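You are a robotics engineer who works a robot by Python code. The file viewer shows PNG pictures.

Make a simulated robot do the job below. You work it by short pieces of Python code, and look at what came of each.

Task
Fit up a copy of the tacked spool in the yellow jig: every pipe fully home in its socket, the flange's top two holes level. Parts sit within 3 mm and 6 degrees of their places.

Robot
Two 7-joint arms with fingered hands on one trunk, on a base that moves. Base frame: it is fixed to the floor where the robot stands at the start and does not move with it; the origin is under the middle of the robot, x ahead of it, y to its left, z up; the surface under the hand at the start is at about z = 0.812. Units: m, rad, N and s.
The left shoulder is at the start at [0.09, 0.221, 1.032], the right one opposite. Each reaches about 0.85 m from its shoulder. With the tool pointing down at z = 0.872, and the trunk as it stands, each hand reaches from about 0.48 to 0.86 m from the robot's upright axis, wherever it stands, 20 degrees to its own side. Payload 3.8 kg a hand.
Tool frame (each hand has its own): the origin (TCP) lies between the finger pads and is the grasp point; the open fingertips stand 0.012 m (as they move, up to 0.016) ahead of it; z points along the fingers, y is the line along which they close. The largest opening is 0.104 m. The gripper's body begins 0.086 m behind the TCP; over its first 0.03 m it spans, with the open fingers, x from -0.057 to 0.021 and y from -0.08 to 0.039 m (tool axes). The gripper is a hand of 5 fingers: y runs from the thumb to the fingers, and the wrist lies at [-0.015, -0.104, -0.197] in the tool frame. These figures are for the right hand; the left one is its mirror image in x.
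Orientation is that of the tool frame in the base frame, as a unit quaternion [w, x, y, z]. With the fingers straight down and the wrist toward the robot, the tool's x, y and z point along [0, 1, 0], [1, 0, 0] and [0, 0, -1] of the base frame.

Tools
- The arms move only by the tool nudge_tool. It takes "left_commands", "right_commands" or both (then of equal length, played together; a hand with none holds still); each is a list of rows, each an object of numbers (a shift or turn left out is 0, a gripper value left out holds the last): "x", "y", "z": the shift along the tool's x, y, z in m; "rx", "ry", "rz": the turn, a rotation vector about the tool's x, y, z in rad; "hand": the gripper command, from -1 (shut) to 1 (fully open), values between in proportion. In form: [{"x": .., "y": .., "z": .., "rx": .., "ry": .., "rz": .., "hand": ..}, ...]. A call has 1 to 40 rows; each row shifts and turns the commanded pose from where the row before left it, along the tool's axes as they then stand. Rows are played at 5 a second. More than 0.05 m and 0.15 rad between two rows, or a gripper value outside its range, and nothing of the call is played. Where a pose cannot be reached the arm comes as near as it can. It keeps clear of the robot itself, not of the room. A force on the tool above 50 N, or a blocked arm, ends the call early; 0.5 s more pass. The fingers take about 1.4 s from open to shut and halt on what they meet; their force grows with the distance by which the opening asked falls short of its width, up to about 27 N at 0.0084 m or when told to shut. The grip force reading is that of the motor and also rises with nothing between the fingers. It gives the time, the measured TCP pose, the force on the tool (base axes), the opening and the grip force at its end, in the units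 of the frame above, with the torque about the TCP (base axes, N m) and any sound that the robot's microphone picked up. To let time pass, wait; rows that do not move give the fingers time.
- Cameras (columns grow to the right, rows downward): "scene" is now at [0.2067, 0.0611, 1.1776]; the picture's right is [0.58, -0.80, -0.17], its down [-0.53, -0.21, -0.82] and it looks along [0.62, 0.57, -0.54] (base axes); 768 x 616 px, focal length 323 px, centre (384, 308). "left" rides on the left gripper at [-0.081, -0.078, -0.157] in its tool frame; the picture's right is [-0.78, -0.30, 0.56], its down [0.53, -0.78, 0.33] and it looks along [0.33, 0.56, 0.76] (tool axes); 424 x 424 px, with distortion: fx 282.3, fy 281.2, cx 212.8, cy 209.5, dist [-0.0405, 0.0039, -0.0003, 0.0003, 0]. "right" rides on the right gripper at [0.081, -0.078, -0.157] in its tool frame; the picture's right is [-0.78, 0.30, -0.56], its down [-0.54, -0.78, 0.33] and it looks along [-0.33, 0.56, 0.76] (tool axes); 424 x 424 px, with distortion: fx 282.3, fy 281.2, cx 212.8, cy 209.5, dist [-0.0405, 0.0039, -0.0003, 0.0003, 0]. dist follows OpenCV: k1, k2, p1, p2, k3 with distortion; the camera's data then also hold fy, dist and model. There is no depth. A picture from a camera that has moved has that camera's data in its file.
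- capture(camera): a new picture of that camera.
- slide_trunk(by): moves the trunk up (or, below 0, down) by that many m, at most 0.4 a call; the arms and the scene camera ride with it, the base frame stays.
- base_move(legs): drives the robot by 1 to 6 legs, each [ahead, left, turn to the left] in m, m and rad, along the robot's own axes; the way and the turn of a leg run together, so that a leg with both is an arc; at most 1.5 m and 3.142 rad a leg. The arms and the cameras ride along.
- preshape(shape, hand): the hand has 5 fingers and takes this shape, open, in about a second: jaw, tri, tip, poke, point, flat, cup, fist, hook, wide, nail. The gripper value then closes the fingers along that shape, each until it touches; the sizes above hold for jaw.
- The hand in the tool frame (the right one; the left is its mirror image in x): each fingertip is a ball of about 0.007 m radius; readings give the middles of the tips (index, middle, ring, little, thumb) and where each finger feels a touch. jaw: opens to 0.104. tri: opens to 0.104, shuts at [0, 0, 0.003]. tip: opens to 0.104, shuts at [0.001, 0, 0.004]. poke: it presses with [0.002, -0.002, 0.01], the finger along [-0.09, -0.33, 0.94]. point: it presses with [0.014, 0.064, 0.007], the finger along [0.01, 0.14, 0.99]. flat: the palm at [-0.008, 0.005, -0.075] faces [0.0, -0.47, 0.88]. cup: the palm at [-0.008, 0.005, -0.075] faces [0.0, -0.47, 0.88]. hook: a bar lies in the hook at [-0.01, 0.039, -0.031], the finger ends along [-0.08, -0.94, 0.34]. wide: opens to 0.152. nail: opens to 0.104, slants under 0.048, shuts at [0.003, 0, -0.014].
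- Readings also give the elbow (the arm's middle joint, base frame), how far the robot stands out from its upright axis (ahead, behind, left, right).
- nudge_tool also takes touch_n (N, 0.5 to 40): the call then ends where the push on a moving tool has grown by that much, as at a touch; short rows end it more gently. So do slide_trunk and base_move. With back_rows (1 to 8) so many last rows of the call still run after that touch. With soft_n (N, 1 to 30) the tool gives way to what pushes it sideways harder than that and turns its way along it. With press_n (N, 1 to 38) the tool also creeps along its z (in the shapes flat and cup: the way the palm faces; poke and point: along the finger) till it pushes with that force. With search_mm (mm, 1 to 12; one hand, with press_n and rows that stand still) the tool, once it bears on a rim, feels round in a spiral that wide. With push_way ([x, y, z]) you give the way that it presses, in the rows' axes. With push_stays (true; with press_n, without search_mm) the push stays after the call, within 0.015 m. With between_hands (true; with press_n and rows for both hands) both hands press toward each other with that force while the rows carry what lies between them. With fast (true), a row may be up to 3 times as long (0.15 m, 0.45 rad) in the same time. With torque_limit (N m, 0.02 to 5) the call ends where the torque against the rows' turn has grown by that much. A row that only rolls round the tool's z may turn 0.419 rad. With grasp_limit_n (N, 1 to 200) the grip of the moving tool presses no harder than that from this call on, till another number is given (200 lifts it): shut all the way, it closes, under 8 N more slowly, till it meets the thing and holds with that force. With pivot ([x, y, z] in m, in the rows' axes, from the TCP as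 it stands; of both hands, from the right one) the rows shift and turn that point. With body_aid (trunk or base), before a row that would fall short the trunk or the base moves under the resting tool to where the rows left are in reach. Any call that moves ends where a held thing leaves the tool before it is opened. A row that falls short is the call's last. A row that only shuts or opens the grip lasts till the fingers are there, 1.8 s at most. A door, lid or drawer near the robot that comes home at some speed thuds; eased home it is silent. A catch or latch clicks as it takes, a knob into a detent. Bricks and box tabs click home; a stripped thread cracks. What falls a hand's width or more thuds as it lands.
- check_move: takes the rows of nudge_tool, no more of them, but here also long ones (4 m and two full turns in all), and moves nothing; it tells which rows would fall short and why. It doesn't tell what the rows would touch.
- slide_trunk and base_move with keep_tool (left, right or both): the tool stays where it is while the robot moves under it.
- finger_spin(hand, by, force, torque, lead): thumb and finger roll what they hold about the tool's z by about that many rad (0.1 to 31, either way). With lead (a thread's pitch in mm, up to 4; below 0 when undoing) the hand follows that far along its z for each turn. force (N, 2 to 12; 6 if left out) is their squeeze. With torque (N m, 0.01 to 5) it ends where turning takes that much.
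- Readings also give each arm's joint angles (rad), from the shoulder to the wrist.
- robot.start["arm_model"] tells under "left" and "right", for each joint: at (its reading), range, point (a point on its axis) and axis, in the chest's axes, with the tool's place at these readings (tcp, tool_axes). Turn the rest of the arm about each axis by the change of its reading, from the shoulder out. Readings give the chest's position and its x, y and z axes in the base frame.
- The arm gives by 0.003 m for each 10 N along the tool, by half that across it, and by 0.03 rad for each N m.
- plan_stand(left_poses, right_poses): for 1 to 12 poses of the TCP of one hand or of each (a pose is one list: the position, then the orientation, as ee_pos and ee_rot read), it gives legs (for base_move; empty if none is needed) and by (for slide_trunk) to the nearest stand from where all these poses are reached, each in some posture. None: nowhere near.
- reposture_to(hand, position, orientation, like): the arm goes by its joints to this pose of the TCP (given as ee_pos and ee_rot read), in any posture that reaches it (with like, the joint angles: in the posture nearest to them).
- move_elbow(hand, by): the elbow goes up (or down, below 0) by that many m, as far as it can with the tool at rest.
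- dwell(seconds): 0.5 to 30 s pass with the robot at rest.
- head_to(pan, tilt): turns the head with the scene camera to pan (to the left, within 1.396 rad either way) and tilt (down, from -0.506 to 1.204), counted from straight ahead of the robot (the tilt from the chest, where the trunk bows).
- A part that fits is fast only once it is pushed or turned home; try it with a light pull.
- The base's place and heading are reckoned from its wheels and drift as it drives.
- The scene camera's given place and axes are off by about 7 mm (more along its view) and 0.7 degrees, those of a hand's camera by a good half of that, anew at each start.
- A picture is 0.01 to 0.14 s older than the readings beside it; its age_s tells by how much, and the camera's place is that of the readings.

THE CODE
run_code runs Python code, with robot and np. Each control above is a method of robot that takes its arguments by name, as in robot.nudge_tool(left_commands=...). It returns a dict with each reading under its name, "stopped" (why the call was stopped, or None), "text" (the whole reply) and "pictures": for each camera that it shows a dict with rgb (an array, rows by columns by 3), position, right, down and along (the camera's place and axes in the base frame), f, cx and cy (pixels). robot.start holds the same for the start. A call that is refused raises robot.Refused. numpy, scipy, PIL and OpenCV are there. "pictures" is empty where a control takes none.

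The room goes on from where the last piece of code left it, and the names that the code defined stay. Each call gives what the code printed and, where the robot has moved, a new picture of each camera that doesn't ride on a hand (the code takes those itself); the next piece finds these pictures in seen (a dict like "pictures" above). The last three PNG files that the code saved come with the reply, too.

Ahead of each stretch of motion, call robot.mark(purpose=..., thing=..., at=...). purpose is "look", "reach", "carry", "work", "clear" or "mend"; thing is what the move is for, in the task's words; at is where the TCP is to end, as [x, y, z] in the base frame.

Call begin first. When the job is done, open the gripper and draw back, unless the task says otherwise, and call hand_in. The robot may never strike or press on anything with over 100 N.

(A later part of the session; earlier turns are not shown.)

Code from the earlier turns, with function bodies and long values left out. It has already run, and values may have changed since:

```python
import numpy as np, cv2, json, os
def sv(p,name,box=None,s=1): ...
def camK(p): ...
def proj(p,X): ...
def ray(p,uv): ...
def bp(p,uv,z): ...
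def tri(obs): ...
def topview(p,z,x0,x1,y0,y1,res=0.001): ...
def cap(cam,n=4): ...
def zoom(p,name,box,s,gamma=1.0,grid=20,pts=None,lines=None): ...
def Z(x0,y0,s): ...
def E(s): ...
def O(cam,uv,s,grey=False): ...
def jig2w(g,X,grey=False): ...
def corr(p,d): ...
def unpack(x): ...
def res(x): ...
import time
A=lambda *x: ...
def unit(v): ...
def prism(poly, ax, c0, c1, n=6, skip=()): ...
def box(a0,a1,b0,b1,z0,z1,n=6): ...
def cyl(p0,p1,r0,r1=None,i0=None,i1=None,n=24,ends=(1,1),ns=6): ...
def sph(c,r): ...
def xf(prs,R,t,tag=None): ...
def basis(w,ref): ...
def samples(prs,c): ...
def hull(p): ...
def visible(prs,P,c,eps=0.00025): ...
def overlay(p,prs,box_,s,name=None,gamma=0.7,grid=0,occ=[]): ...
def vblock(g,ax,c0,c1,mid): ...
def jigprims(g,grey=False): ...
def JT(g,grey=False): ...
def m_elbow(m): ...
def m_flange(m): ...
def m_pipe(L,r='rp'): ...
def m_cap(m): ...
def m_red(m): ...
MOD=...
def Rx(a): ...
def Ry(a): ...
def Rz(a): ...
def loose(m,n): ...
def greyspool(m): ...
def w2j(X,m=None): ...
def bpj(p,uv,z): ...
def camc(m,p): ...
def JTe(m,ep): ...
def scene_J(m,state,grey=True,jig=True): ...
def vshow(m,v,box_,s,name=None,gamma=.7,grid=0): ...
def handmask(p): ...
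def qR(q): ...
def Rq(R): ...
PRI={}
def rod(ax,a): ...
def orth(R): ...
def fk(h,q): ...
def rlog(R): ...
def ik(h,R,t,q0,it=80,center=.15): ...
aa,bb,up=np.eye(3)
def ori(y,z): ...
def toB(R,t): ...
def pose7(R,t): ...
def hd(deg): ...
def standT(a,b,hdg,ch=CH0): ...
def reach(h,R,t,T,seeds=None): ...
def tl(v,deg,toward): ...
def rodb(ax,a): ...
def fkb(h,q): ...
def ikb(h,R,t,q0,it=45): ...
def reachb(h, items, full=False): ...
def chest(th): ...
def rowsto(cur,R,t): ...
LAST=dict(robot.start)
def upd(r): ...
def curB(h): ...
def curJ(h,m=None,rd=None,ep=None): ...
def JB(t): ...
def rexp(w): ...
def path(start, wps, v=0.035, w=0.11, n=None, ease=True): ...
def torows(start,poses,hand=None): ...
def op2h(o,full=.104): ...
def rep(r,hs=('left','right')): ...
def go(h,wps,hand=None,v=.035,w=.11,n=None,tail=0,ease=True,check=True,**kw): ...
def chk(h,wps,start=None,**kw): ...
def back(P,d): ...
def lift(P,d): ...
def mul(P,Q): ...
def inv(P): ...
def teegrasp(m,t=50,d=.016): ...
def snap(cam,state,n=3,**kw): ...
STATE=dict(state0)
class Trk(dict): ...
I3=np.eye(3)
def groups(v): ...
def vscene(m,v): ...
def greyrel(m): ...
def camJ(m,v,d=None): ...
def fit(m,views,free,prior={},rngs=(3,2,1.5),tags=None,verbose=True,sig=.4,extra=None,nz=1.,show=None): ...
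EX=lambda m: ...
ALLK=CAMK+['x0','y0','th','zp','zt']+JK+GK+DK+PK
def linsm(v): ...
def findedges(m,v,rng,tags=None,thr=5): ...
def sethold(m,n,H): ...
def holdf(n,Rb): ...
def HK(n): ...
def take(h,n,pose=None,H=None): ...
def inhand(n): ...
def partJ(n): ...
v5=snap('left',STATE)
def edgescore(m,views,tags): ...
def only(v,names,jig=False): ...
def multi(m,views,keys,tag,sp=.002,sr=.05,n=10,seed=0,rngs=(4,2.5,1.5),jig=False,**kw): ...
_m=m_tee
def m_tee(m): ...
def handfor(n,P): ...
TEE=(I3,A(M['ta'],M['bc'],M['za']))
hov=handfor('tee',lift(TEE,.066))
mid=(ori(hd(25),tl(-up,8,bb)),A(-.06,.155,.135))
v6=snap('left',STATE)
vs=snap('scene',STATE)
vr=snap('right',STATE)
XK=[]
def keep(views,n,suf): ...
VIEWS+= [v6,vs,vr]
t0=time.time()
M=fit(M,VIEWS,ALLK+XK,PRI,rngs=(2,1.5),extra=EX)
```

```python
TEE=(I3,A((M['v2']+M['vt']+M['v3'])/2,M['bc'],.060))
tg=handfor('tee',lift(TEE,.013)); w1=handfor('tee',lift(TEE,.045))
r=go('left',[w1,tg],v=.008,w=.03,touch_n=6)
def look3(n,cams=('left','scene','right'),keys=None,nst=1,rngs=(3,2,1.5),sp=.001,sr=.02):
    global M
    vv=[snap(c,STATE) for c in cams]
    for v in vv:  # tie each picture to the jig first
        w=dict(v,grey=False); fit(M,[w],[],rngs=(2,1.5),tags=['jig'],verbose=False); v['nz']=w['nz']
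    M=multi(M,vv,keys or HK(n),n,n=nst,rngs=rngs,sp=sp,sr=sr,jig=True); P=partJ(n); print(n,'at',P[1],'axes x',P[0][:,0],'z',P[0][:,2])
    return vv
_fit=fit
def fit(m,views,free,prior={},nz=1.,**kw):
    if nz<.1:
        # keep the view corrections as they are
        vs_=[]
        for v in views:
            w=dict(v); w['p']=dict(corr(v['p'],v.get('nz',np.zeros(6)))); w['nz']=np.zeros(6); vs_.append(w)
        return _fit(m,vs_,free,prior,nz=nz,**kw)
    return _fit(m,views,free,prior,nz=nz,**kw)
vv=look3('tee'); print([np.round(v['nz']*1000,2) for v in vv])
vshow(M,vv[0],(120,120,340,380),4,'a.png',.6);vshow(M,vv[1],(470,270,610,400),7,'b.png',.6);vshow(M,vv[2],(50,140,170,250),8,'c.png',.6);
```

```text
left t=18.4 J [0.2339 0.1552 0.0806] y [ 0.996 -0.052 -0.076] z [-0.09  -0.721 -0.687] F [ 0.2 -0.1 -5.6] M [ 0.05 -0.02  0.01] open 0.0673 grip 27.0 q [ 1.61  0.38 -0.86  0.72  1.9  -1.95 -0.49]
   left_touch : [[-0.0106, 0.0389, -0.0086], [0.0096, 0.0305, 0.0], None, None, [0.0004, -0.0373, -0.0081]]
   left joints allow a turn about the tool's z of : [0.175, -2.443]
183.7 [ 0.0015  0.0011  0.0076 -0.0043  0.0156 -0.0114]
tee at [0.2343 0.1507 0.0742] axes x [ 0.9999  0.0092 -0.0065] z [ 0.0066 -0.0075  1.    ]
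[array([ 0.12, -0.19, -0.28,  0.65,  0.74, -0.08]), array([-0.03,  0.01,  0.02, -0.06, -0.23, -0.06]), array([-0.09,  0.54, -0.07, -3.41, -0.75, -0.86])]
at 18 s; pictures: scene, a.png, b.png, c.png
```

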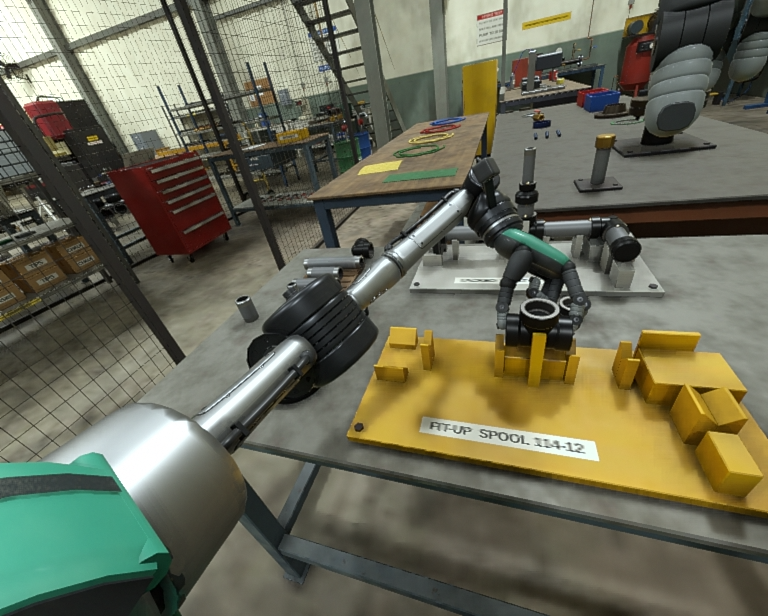

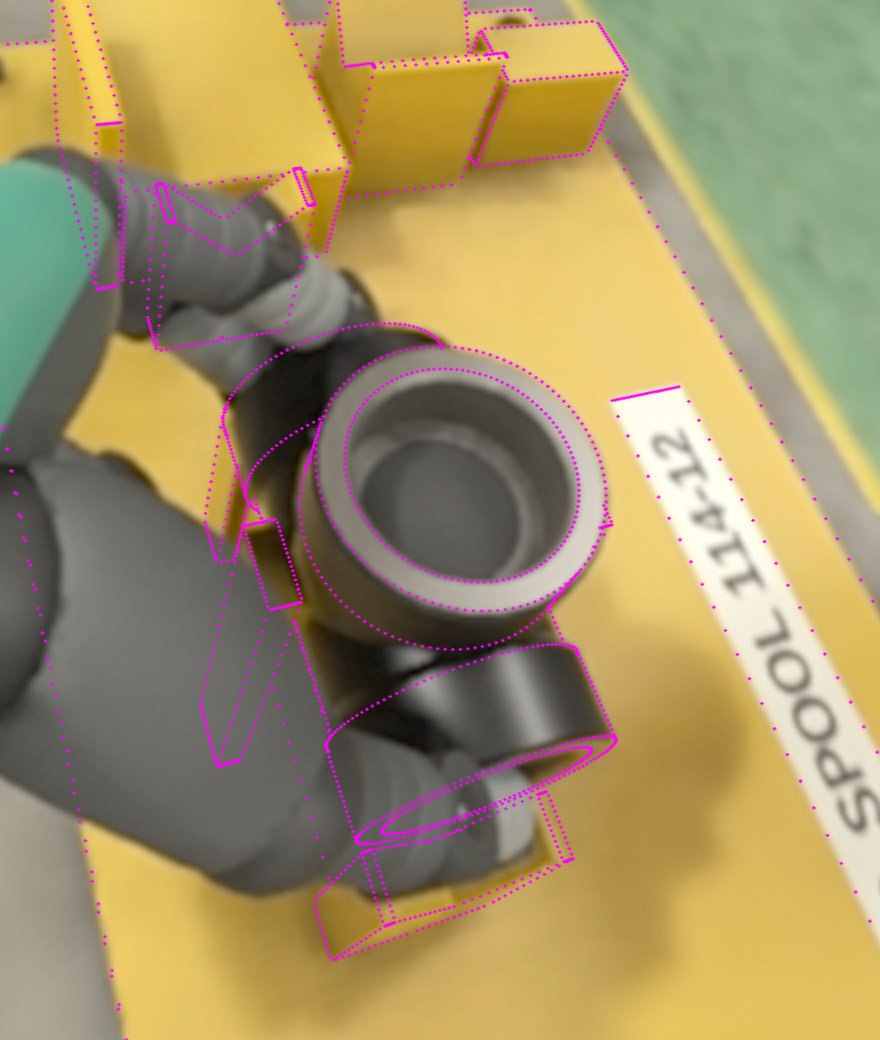

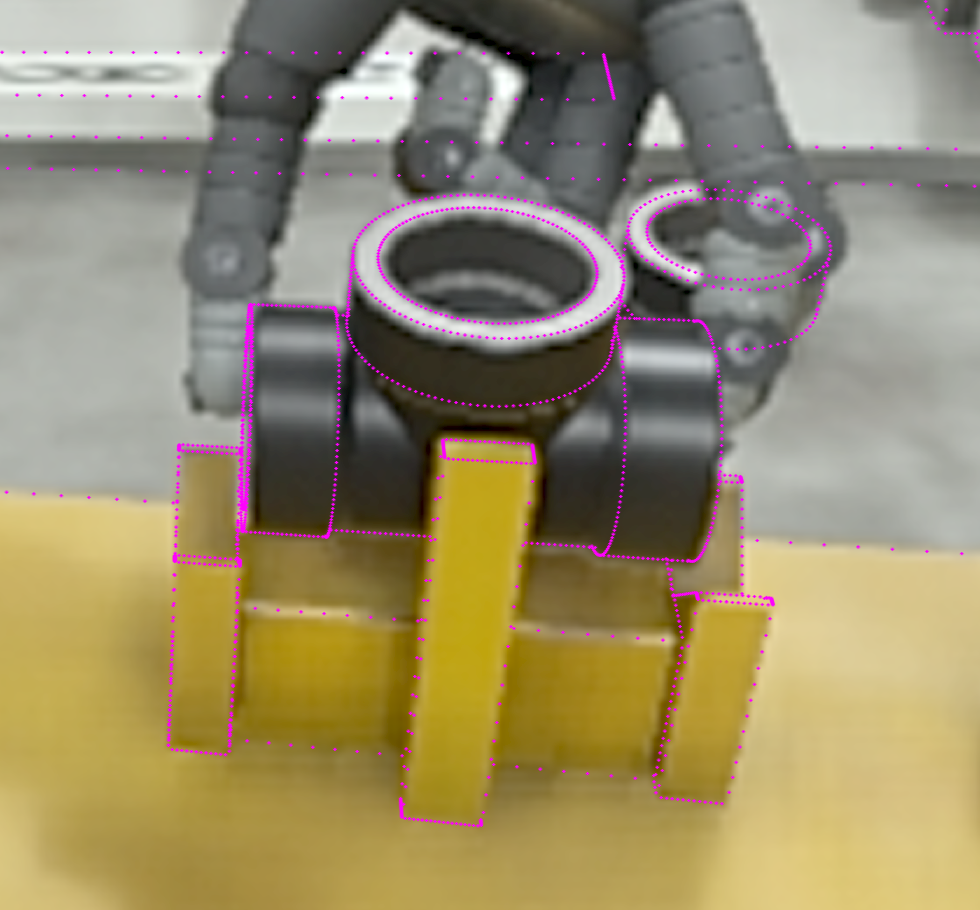

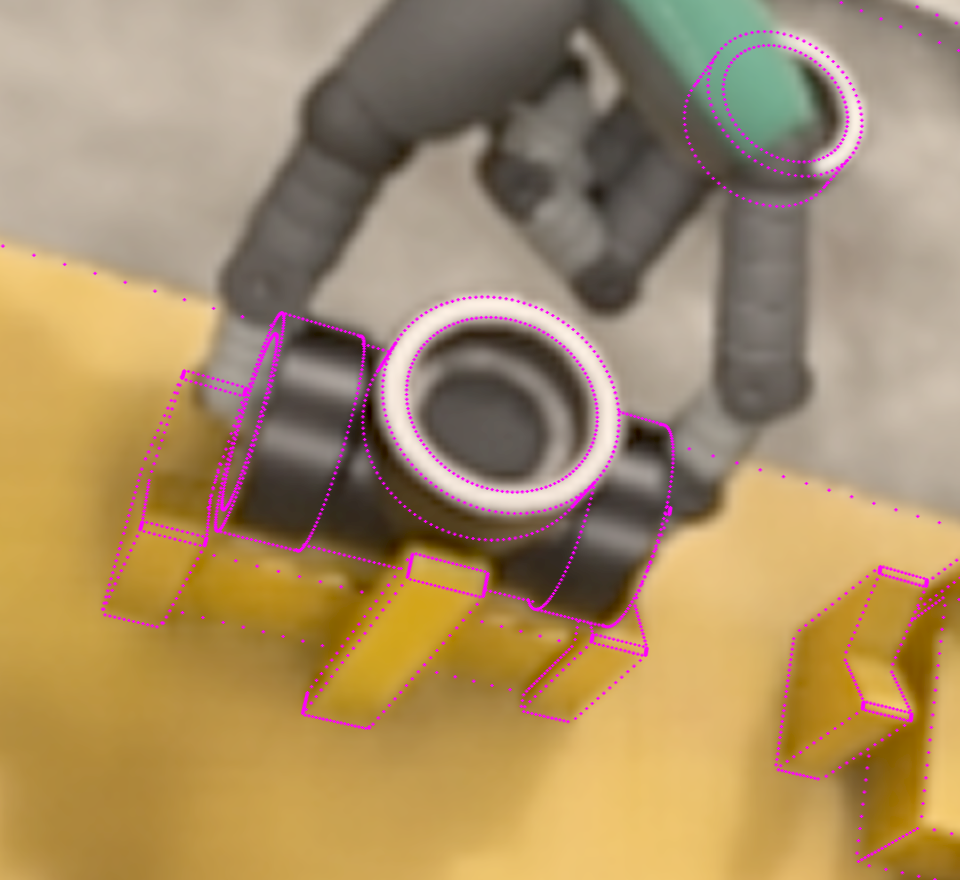

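```python
w1=handfor('tee',lift(TEE,.0095)); tg=handfor('tee',lift(TEE,-.002))
r=go('left',[w1,tg],v=.0025,w=.02,touch_n=5,ease=False)
vv=look3('tee')
vshow(M,vv[1],(470,270,610,400),7,'b.png',.6);vshow(M,vv[2],(50,140,170,250),8,'c.png',.6);
```

```text
STOPPED stopped in row 7 (left hand): the force on the tool changed by as much as was asked; the commanded pose now lies on the row's line, as far along as the tool got
left t=20.2 J [0.2334 0.152  0.072 ] y [ 0.996 -0.065 -0.062] z [-0.09  -0.722 -0.686] F [ 0.5 -0.8 -3.1] M [-0.01 -0.09 -0.13] open 0.0652 grip 27.3 q [ 1.59  0.37 -0.86  0.71  1.9  -1.95 -0.52]
   left_touch : [[-0.0089, 0.038, -0.0116], [0.0097, 0.0301, 0.0005], None, None, [0.0007, -0.0381, -0.0081]]
   left joints allow a turn about the tool's z of : [0.175, -2.443]
   stopped in row 7 (left hand) : the force on the tool changed by as much as was asked; the commanded pose now lies on the row's line, as far along as the tool got
205.3 [0.0021 0.0017 0.0066 0.0054 0.0097 0.0003]
tee at [0.2345 0.1486 0.0659] axes x [ 0.9998 -0.019   0.0089] z [-0.0088  0.0038  1.    ]
at 20 s; pictures: scene, b.png, c.png
```

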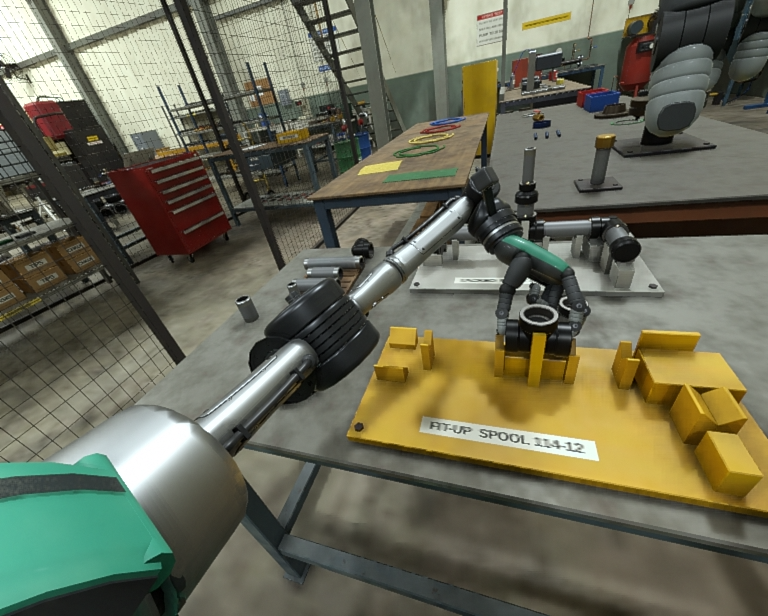

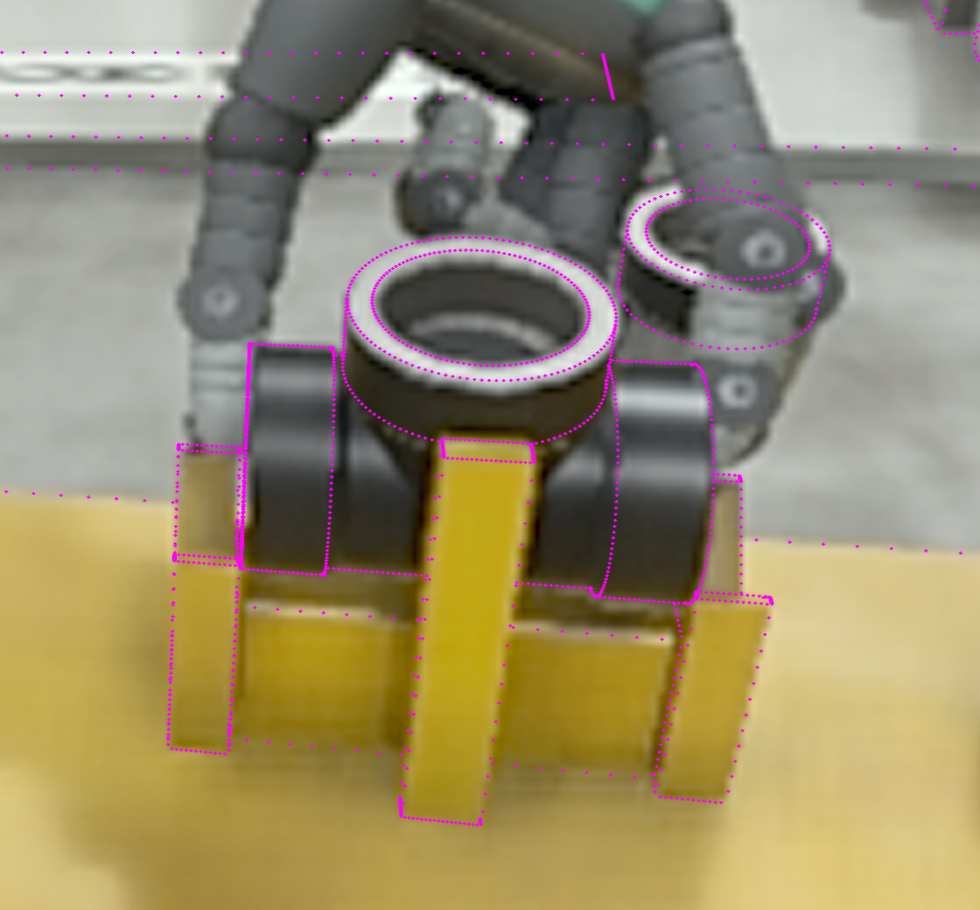

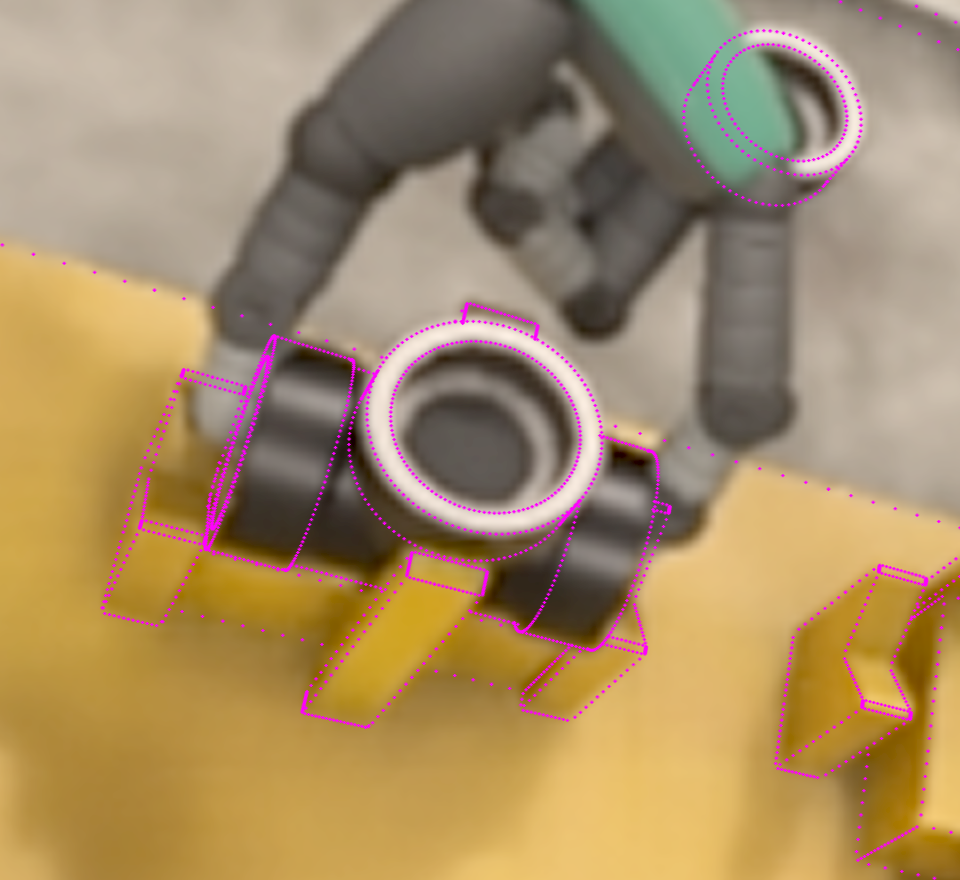

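```python
print(LAST['text'])
zoom(vv[0]['p'],'a.png',(150,160,310,370),6,.55);zoom(vv[1]['p'],'b.png',(485,290,600,395),10,.55);zoom(vv[2]['p'],'c.png',(60,160,160,240),11,.55);
```

```text
t: 20.2
left_ee_pos: [0.5665, 0.1337, 0.8837]
left_ee_rot: [0.023, 0.909, 0.131, -0.396]
left_ft_force: [-0.6, -0.7, -3.1]
left_moment: [-0.09, -0.02, -0.13]
left_opening: 0.0652
left_gripper_force: 27.3
left_shape: tri
left_fingertips: [[-0.0082, 0.0348, 0.0047], [0.0087, 0.031, 0.0023], [0.0249, -0.004, -0.0646], [0.0367, -0.005, -0.0706], [0.0011, -0.0405, 0.0038]]
left_touch: [[-0.0089, 0.038, -0.0116], [0.0097, 0.0301, 0.0005], -, -, [0.0007, -0.0381, -0.0081]]
left_joint angles: [1.59, 0.37, -0.857, 0.714, 1.902, -1.953, -0.518]
left_elbow: [0.3658, 0.3053, 0.9732]
right_ee_pos: [0.4265, 0.0592, 1.1596]
right_ee_rot: [-0.001, 0.707, 0.707, 0.0]
right_ft_force: [0.3, 0.3, -0.1]
right_moment: [0.0, -0.02, 0.03]
right_opening: 0.1035
right_gripper_force: 0.0
right_shape: jaw
right_fingertips: [[0.0051, 0.0582, 0.0028], [-0.0113, 0.0593, 0.0037], [-0.0281, 0.0593, 0.0006], [-0.0429, 0.0573, -0.0186], [0.0002, -0.0593, 0.0013]]
right_joint angles: [2.412, 0.162, -1.115, 1.573, -1.67, 2.011, -1.775]
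right_elbow: [0.3337, -0.2416, 1.1928]
left joints allow a turn about the tool's z of: [0.175, -2.443]
trunk travel left (down, up): [-0.124, 0.333]
robot x, y, heading: [-0.0033, -0.0015, -0.0]
stands out: [0.747, 0.316, 0.378, 0.311]
chest position: [0.0525, 0.0004, 1.0412]
chest axes: [[0.9586, -0.0001, -0.2849], [0.0001, 1.0, -0.0001], [0.2849, 0.0, 0.9586]]
head pan, tilt: [0.649, 0.351]
stopped in row 7 (left hand): the force on the tool changed by as much as was asked; the commanded pose now lies on the row's line, as far along as the tool got
at 20 s; pictures: a.png, b.png, c.png
```

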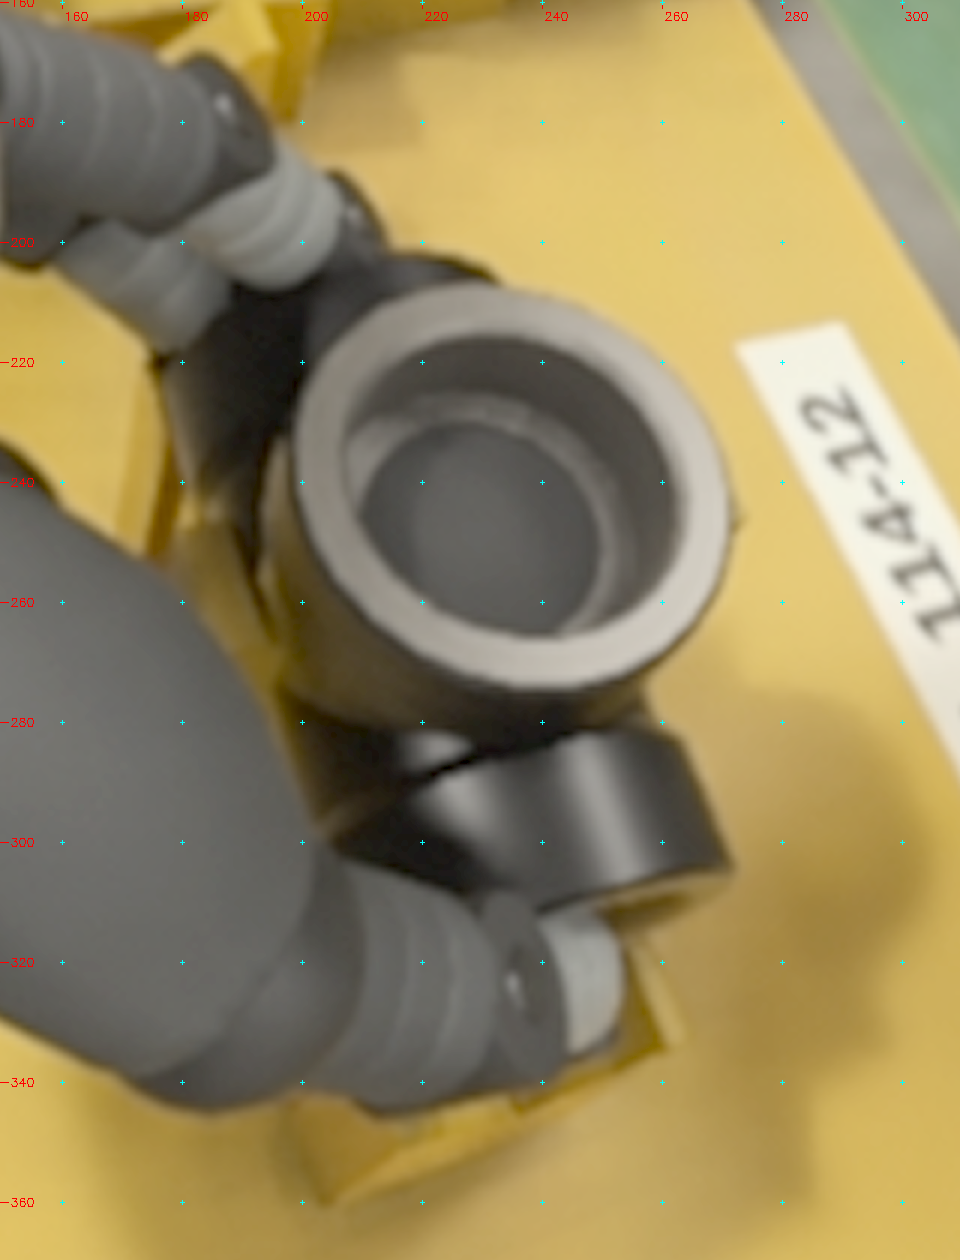

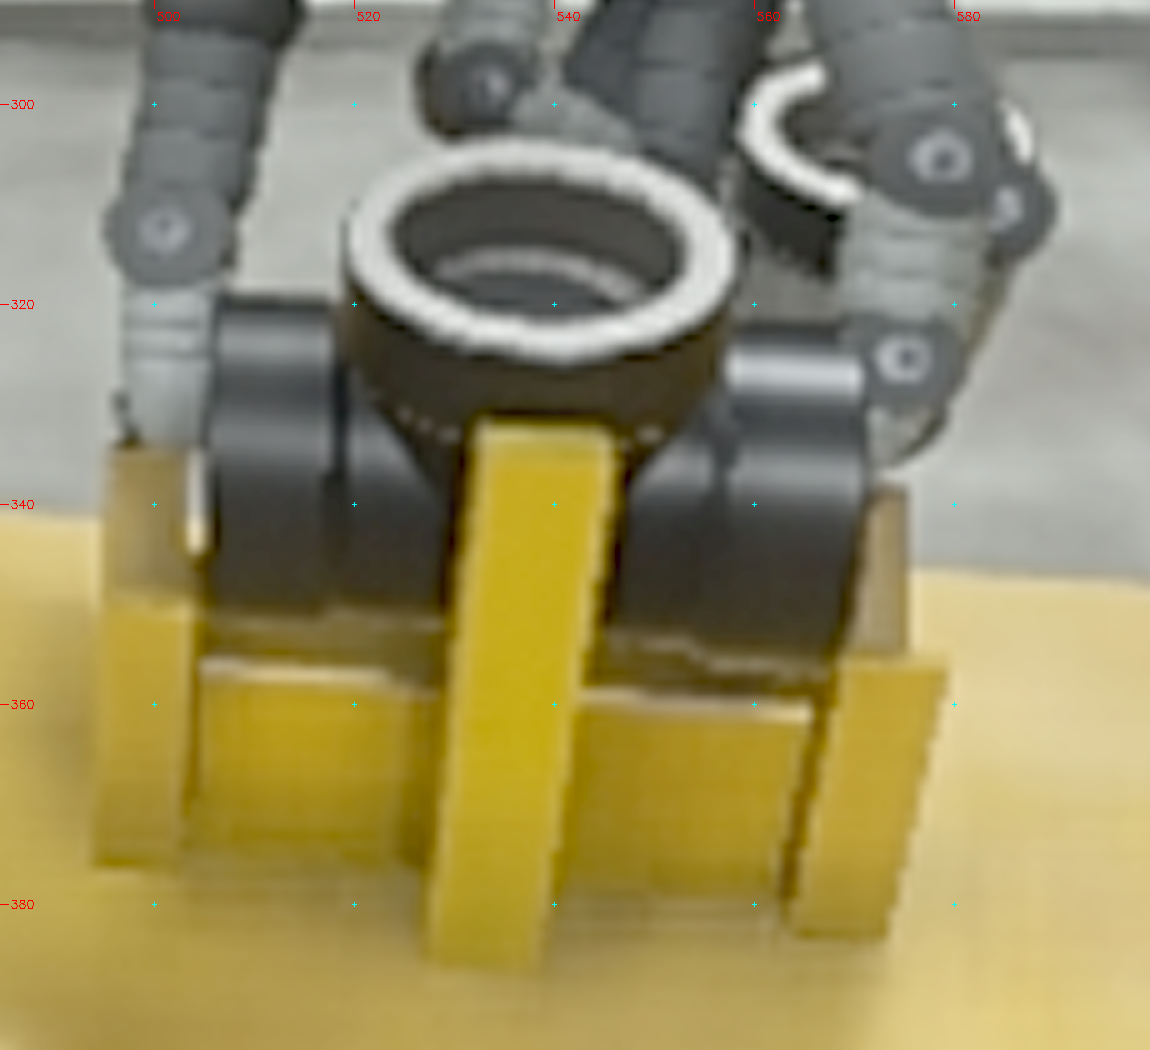

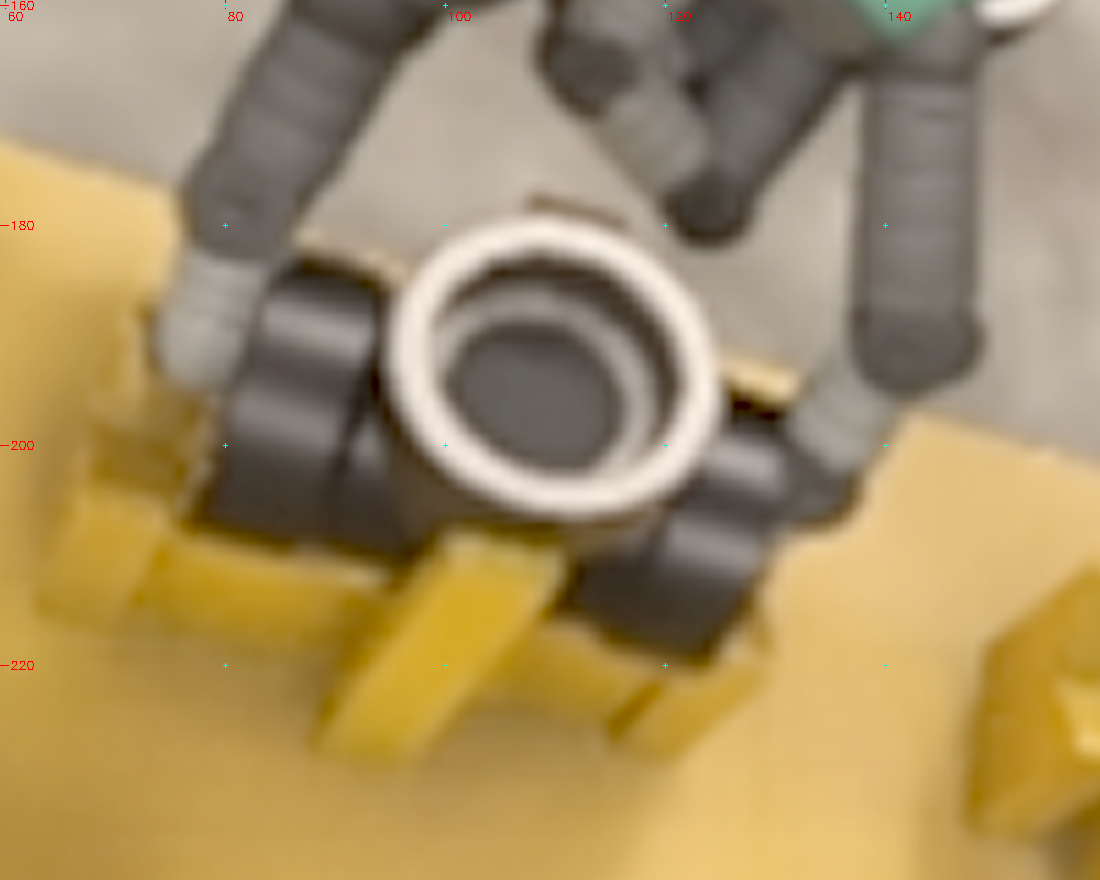

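```python
c=curJ('left')
r=go('left',[(c[0],c[1]+A(-.0013,.001,.0003)),(c[0],c[1]+A(-.0013,.001,-.0075))],v=.0015,touch_n=6,ease=False)
vv=look3('tee')
zoom(vv[1]['p'],'b.png',(485,290,600,395),10,.55);zoom(vv[2]['p'],'c.png',(60,160,160,240),11,.55);
```

```text
STOPPED stopped in row 7 (left hand): the force on the tool changed by as much as was asked; the commanded pose now lies on the row's line, as far along as the tool got
left t=22.5 J [0.2333 0.1548 0.0674] y [ 0.996 -0.059 -0.067] z [-0.089 -0.723 -0.685] F [ 2.3 -0.5 -1.8] M [-0.01 -0.01  0.05] open 0.0651 grip 27.3 q [ 1.59  0.37 -0.86  0.7   1.89 -1.95 -0.53]
   left_touch : [[-0.0093, 0.0393, -0.0114], [0.0101, 0.0287, 0.0014], None, None, [-0.0014, -0.0382, -0.0081]]
   left joints allow a turn about the tool's z of : [0.175, -2.443]
   stopped in row 7 (left hand) : the force on the tool changed by as much as was asked; the commanded pose now lies on the row's line, as far along as the tool got
195.8 [ 0.0016  0.0016  0.0077  0.0042  0.0157 -0.0046]
tee at [0.2342 0.1503 0.0608] axes x [ 1.     -0.0084  0.0014] z [-0.0014 -0.003   1.    ]
at 23 s; pictures: scene, b.png, c.png
```

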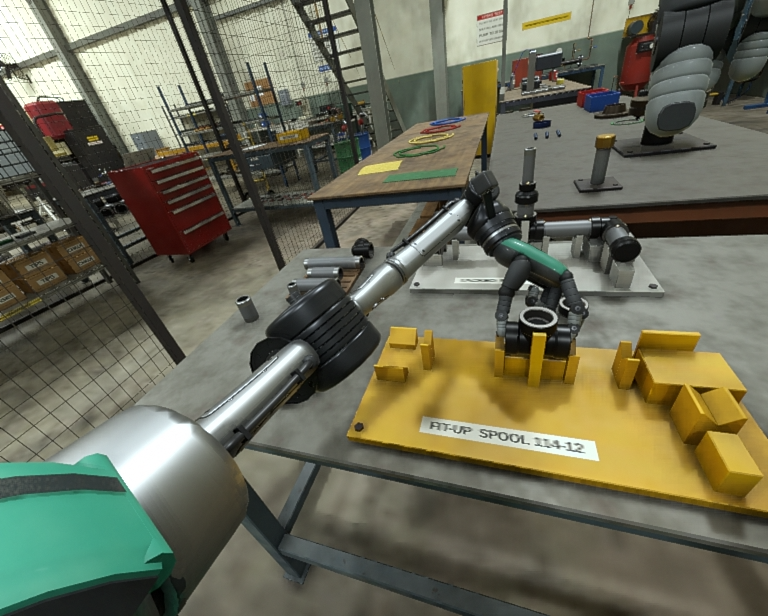

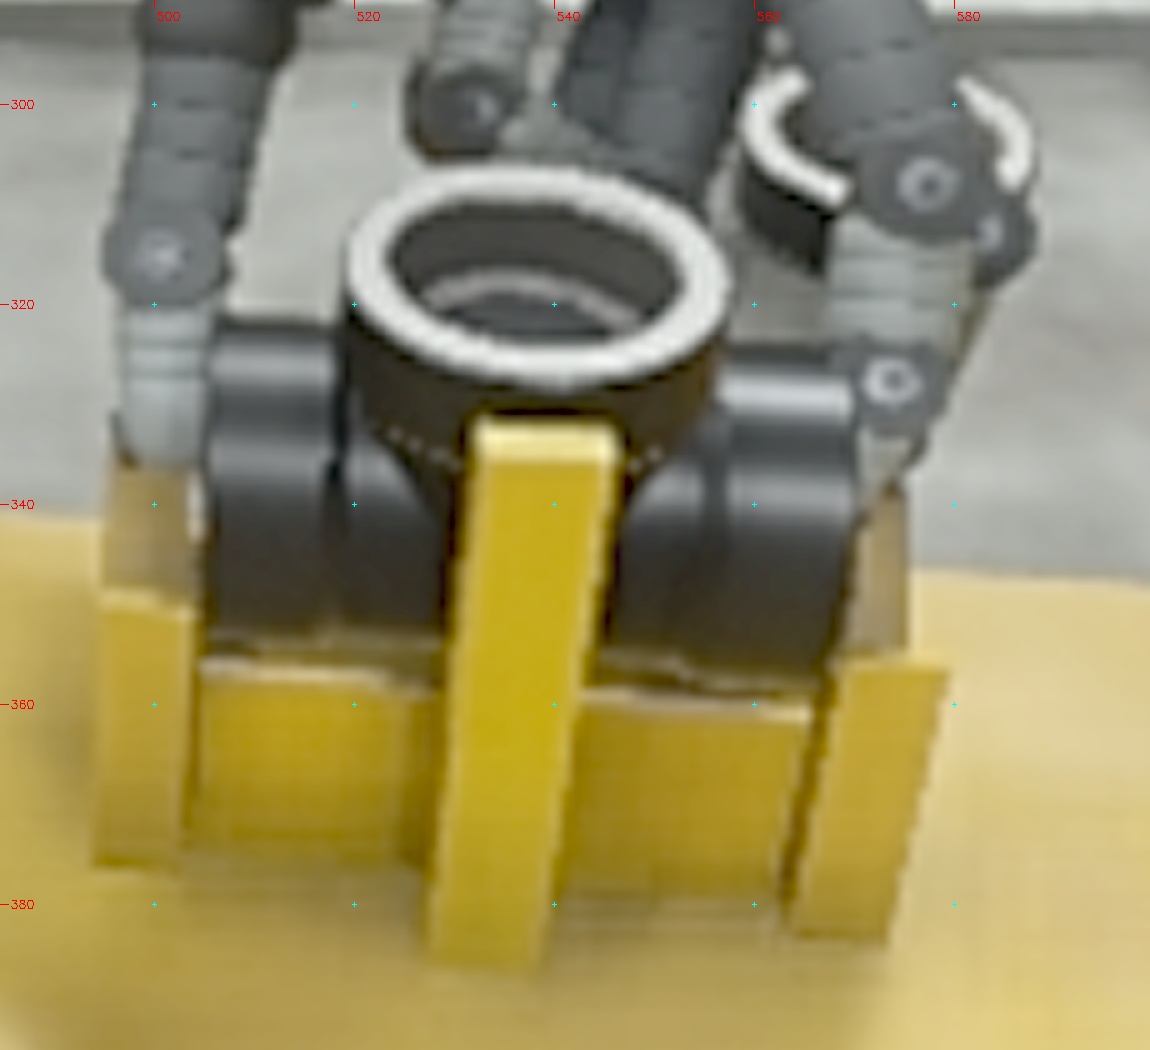

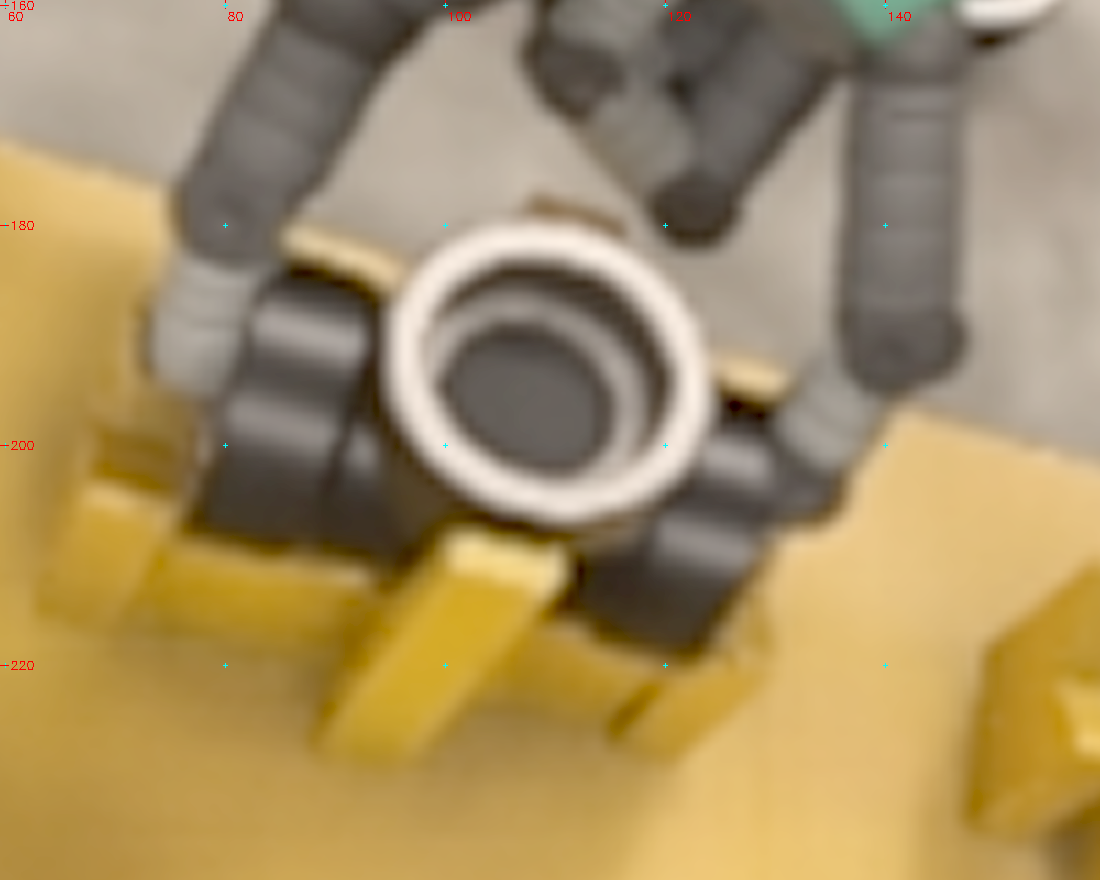

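```python
def placed(n,P=None):
    P=P or partJ(n); nn=n+'P'; sethold(M,nn,P); STATE[n]=holdf(nn,P[0])
def PKy(n): return HK(n+'P')
placed('tee')
c=curJ('left'); up1=(c[0],c[1]+A(0,.02,.075))
robot.mark(purpose='clear',thing='tee',at=JB(up1[1]))
r=upd(robot.nudge_tool(left_commands=[dict(hand=1.)])); rep(r,('left',)); print(r['left_fingertips'])
def pipegrasp(m,n,tilt=17,hi=.0025,da=0):
    R,t=loose(m,n); ax=R[:,2]; y=np.cross(up,ax); Rg=ori(tl(y,tilt,up),tl(-up,tilt,y)); return (Rg,t+da*ax-(.0035+hi)*Rg[:,2])
G2=pipegrasp(M,'p2'); print(G2)
P2=(ori(bb,-up),A(.335,M['bc'],.066))
c=curJ('left')
chk('left',[up1,(ori(hd(50),-up),A(0,.26,.15)),back(G2,.08),G2,lift(G2,.1),(ori(hd(85),-up),A(.1,.17,.15)),lift(P2,.07),P2],v=.08,w=.2);
PARK=(ori(hd(112),-up),A(.52,-.09,.31))
chk('right',[PARK]);
```

```text
left t=24.2 J [0.2325 0.1538 0.0663] y [ 0.996 -0.062 -0.065] z [-0.09  -0.723 -0.685] F [ 1.  -0.4 -0.6] M [-0.04 -0.01  0.  ] open 0.1007 grip 0.0 q [ 1.58  0.37 -0.86  0.71  1.89 -1.95 -0.53]
   left_mean force : [0.22, -0.71, -0.18]
   right_mean force : [0.13, 0.11, -0.01]
   left joints allow a turn about the tool's z of : [0.175, -2.443]
[[-0.0088, 0.0585, 0.0034], [0.0097, 0.0586, 0.0046], [0.025, -0.0064, -0.0558], [0.037, -0.0083, -0.0629], [0.0004, -0.0596, 0.0018]]
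(array([[-0.9999, -0.0158, -0.0048],
       [-0.0166,  0.9562,  0.2923],
       [-0.    ,  0.2924, -0.9563]]), array([-0.2217,  0.3505,  0.0224]))
24 left hand would fall short: row 2, 22, 23, 24 (row 2: joint 6 at its end (1 is at the shoulder); short by 0.015 m and 0.0 rad; another posture of the arm reaches the last pose; with body_aid the robot looks for a place from which the rows are in reach)
left fingertips at the last pose, as now bent (base frame): [[0.655, 0.049, 0.875], [0.651, 0.065, 0.874], [0.583, 0.059, 0.934], [0.579, 0.07, 0.941], [0.542, 0.018, 0.875]]
10 every row is in reach
right fingertips at the last pose, as now bent (base frame): [[0.469, -0.173, 1.12], [0.481, -0.185, 1.119], [0.492, -0.198, 1.123], [0.5, -0.211, 1.142], [0.384, -0.254, 1.121]]
at 24 s; pictures: scene
```

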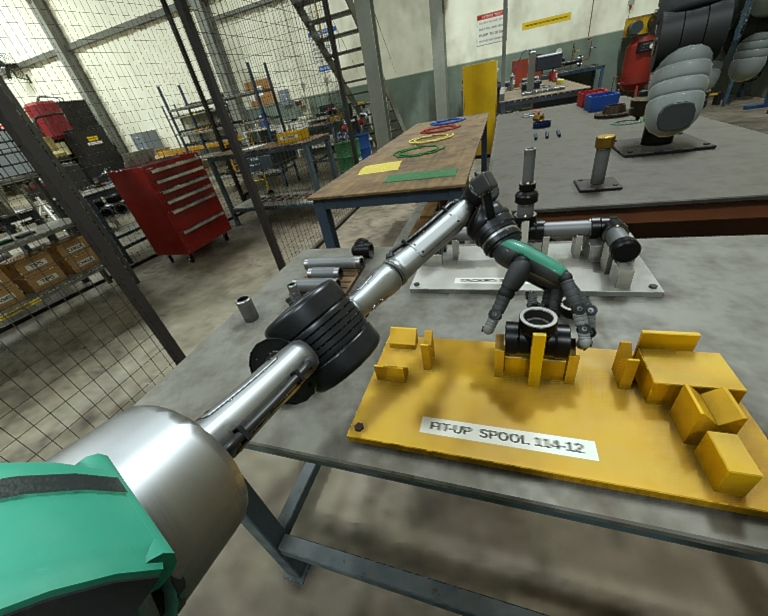

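```python
def plan2(lw,rw,lh=None,rh=None,**kw):
    sl,sr=curJ('left'),curJ('right'); n=max(len(path(sl,lw,**kw)),len(path(sr,rw,**kw)))
    return torows(sl,path(sl,lw,n=n,**kw),lh),torows(sr,path(sr,rw,n=n,**kw),rh)
def go2(lw,rw,lh=None,rh=None,v=.035,w=.11,ease=True,**kw):
    a,b=plan2(lw,rw,lh,rh,v=v,w=w,ease=ease); c=robot.check_move(left_commands=a,right_commands=b)
    if 'short' in c['text']: print('NOT RUN',c['text']); return None
    r=upd(robot.nudge_tool(left_commands=a,right_commands=b,**kw)); rep(r); return r
c=curJ('left'); up1=(Rx(.25)@c[0],c[1]+A(0,.01,.075))
w2=(ori(hd(45),tl(-up,3,-bb)),A(0.02,.25,.16))
a,b=plan2([up1,w2,back(G2,.085)],[PARK],v=.06,w=.15)
for hg,tt in((90,0),(75,0),(90,-10),(90,10)):
    P2=(ori(tl(hd(hg),tt,up),tl(-up,tt,hd(hg))),A(.335,M['bc'],.066))
    s=back(G2,.085); ex=torows(s,path(s,[G2,lift(G2,.1),(ori(hd(85),-up),A(.1,.17,.15)),lift(P2,.07),P2],v=.08,w=.2))
    cc=robot.check_move(left_commands=a+ex,right_commands=b+[dict(x=0.)]*len(ex)); print(hg,tt,len(a),len(ex),cc['text'].split('\n')[0])
```

```text
90 0 16 13 every row is in reach
75 0 16 13 every row is in reach
90 -10 16 13 every row is in reach
90 10 16 13 every row is in reach
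at 24 s; pictures: scene
```

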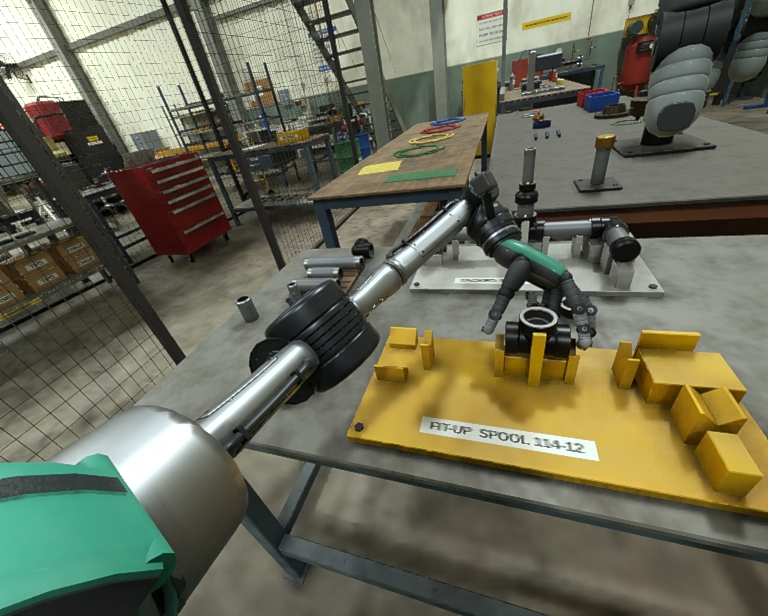

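```python
G2=pipegrasp(M,'p2',13,.003,.016)
a,b=plan2([up1,w2,lift(G2,.095)],[PARK],v=.04,w=.12)
for i,x in enumerate(a): x['hand']=float(np.interp(i,[6,len(a)-4],[1,op2h(.041)]))
cc=robot.check_move(left_commands=a,right_commands=b); print(len(a),cc['text'].split('\n')[0])
if 'short' not in cc['text']:
    robot.mark(purpose='reach',thing='pipe for the tee to elbow run',at=JB(G2[1]))
    r=upd(robot.nudge_tool(left_commands=a,right_commands=b)); rep(r); print(r['left_fingertips'],w2j(r['left_elbow']))
    v7=snap('left',STATE); vs=snap('scene',STATE); vr=snap('right',STATE)
    vshow(M,v7,(0,0,424,424),3,'a.png',.7);vshow(M,vr,(0,0,424,424),2.5,'b.png',.7);
```

```text
19 every row is in reach
left t=28.5 J [-0.2066  0.3491  0.1205] y [-0.016  0.974  0.227] z [-0.003  0.226 -0.974] F [ 0.3 -0.1 -1.2] M [ 0.03  0.01 -0.01] open 0.0394 grip 0.0 q [ 1.28  1.4  -0.68  1.32  1.21 -1.    0.23]
right t=28.5 J [ 0.5186 -0.0898  0.3108] y [-0.373  0.928  0.002] z [-0.001  0.001 -1.   ] F [0.  0.4 0.6] M [ 0.02 -0.01 -0.03] open 0.1035 grip 0.1 q [ 2.2   1.18 -1.02  1.94 -1.2   1.66 -2.91]
   left joints allow a turn about the tool's z of : [1.047, -1.92]
   right joints allow a turn about the tool's z of : [1.571, 0.0]
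[[-0.0088, 0.0268, 0.0043], [0.0092, 0.0282, 0.0034], [0.0258, -0.0072, -0.0544], [0.0357, -0.0081, -0.0622], [-0.0002, -0.0276, 0.0038]] [-0.2492 -0.116   0.2002]
at 29 s; pictures: scene, a.png, b.png
```

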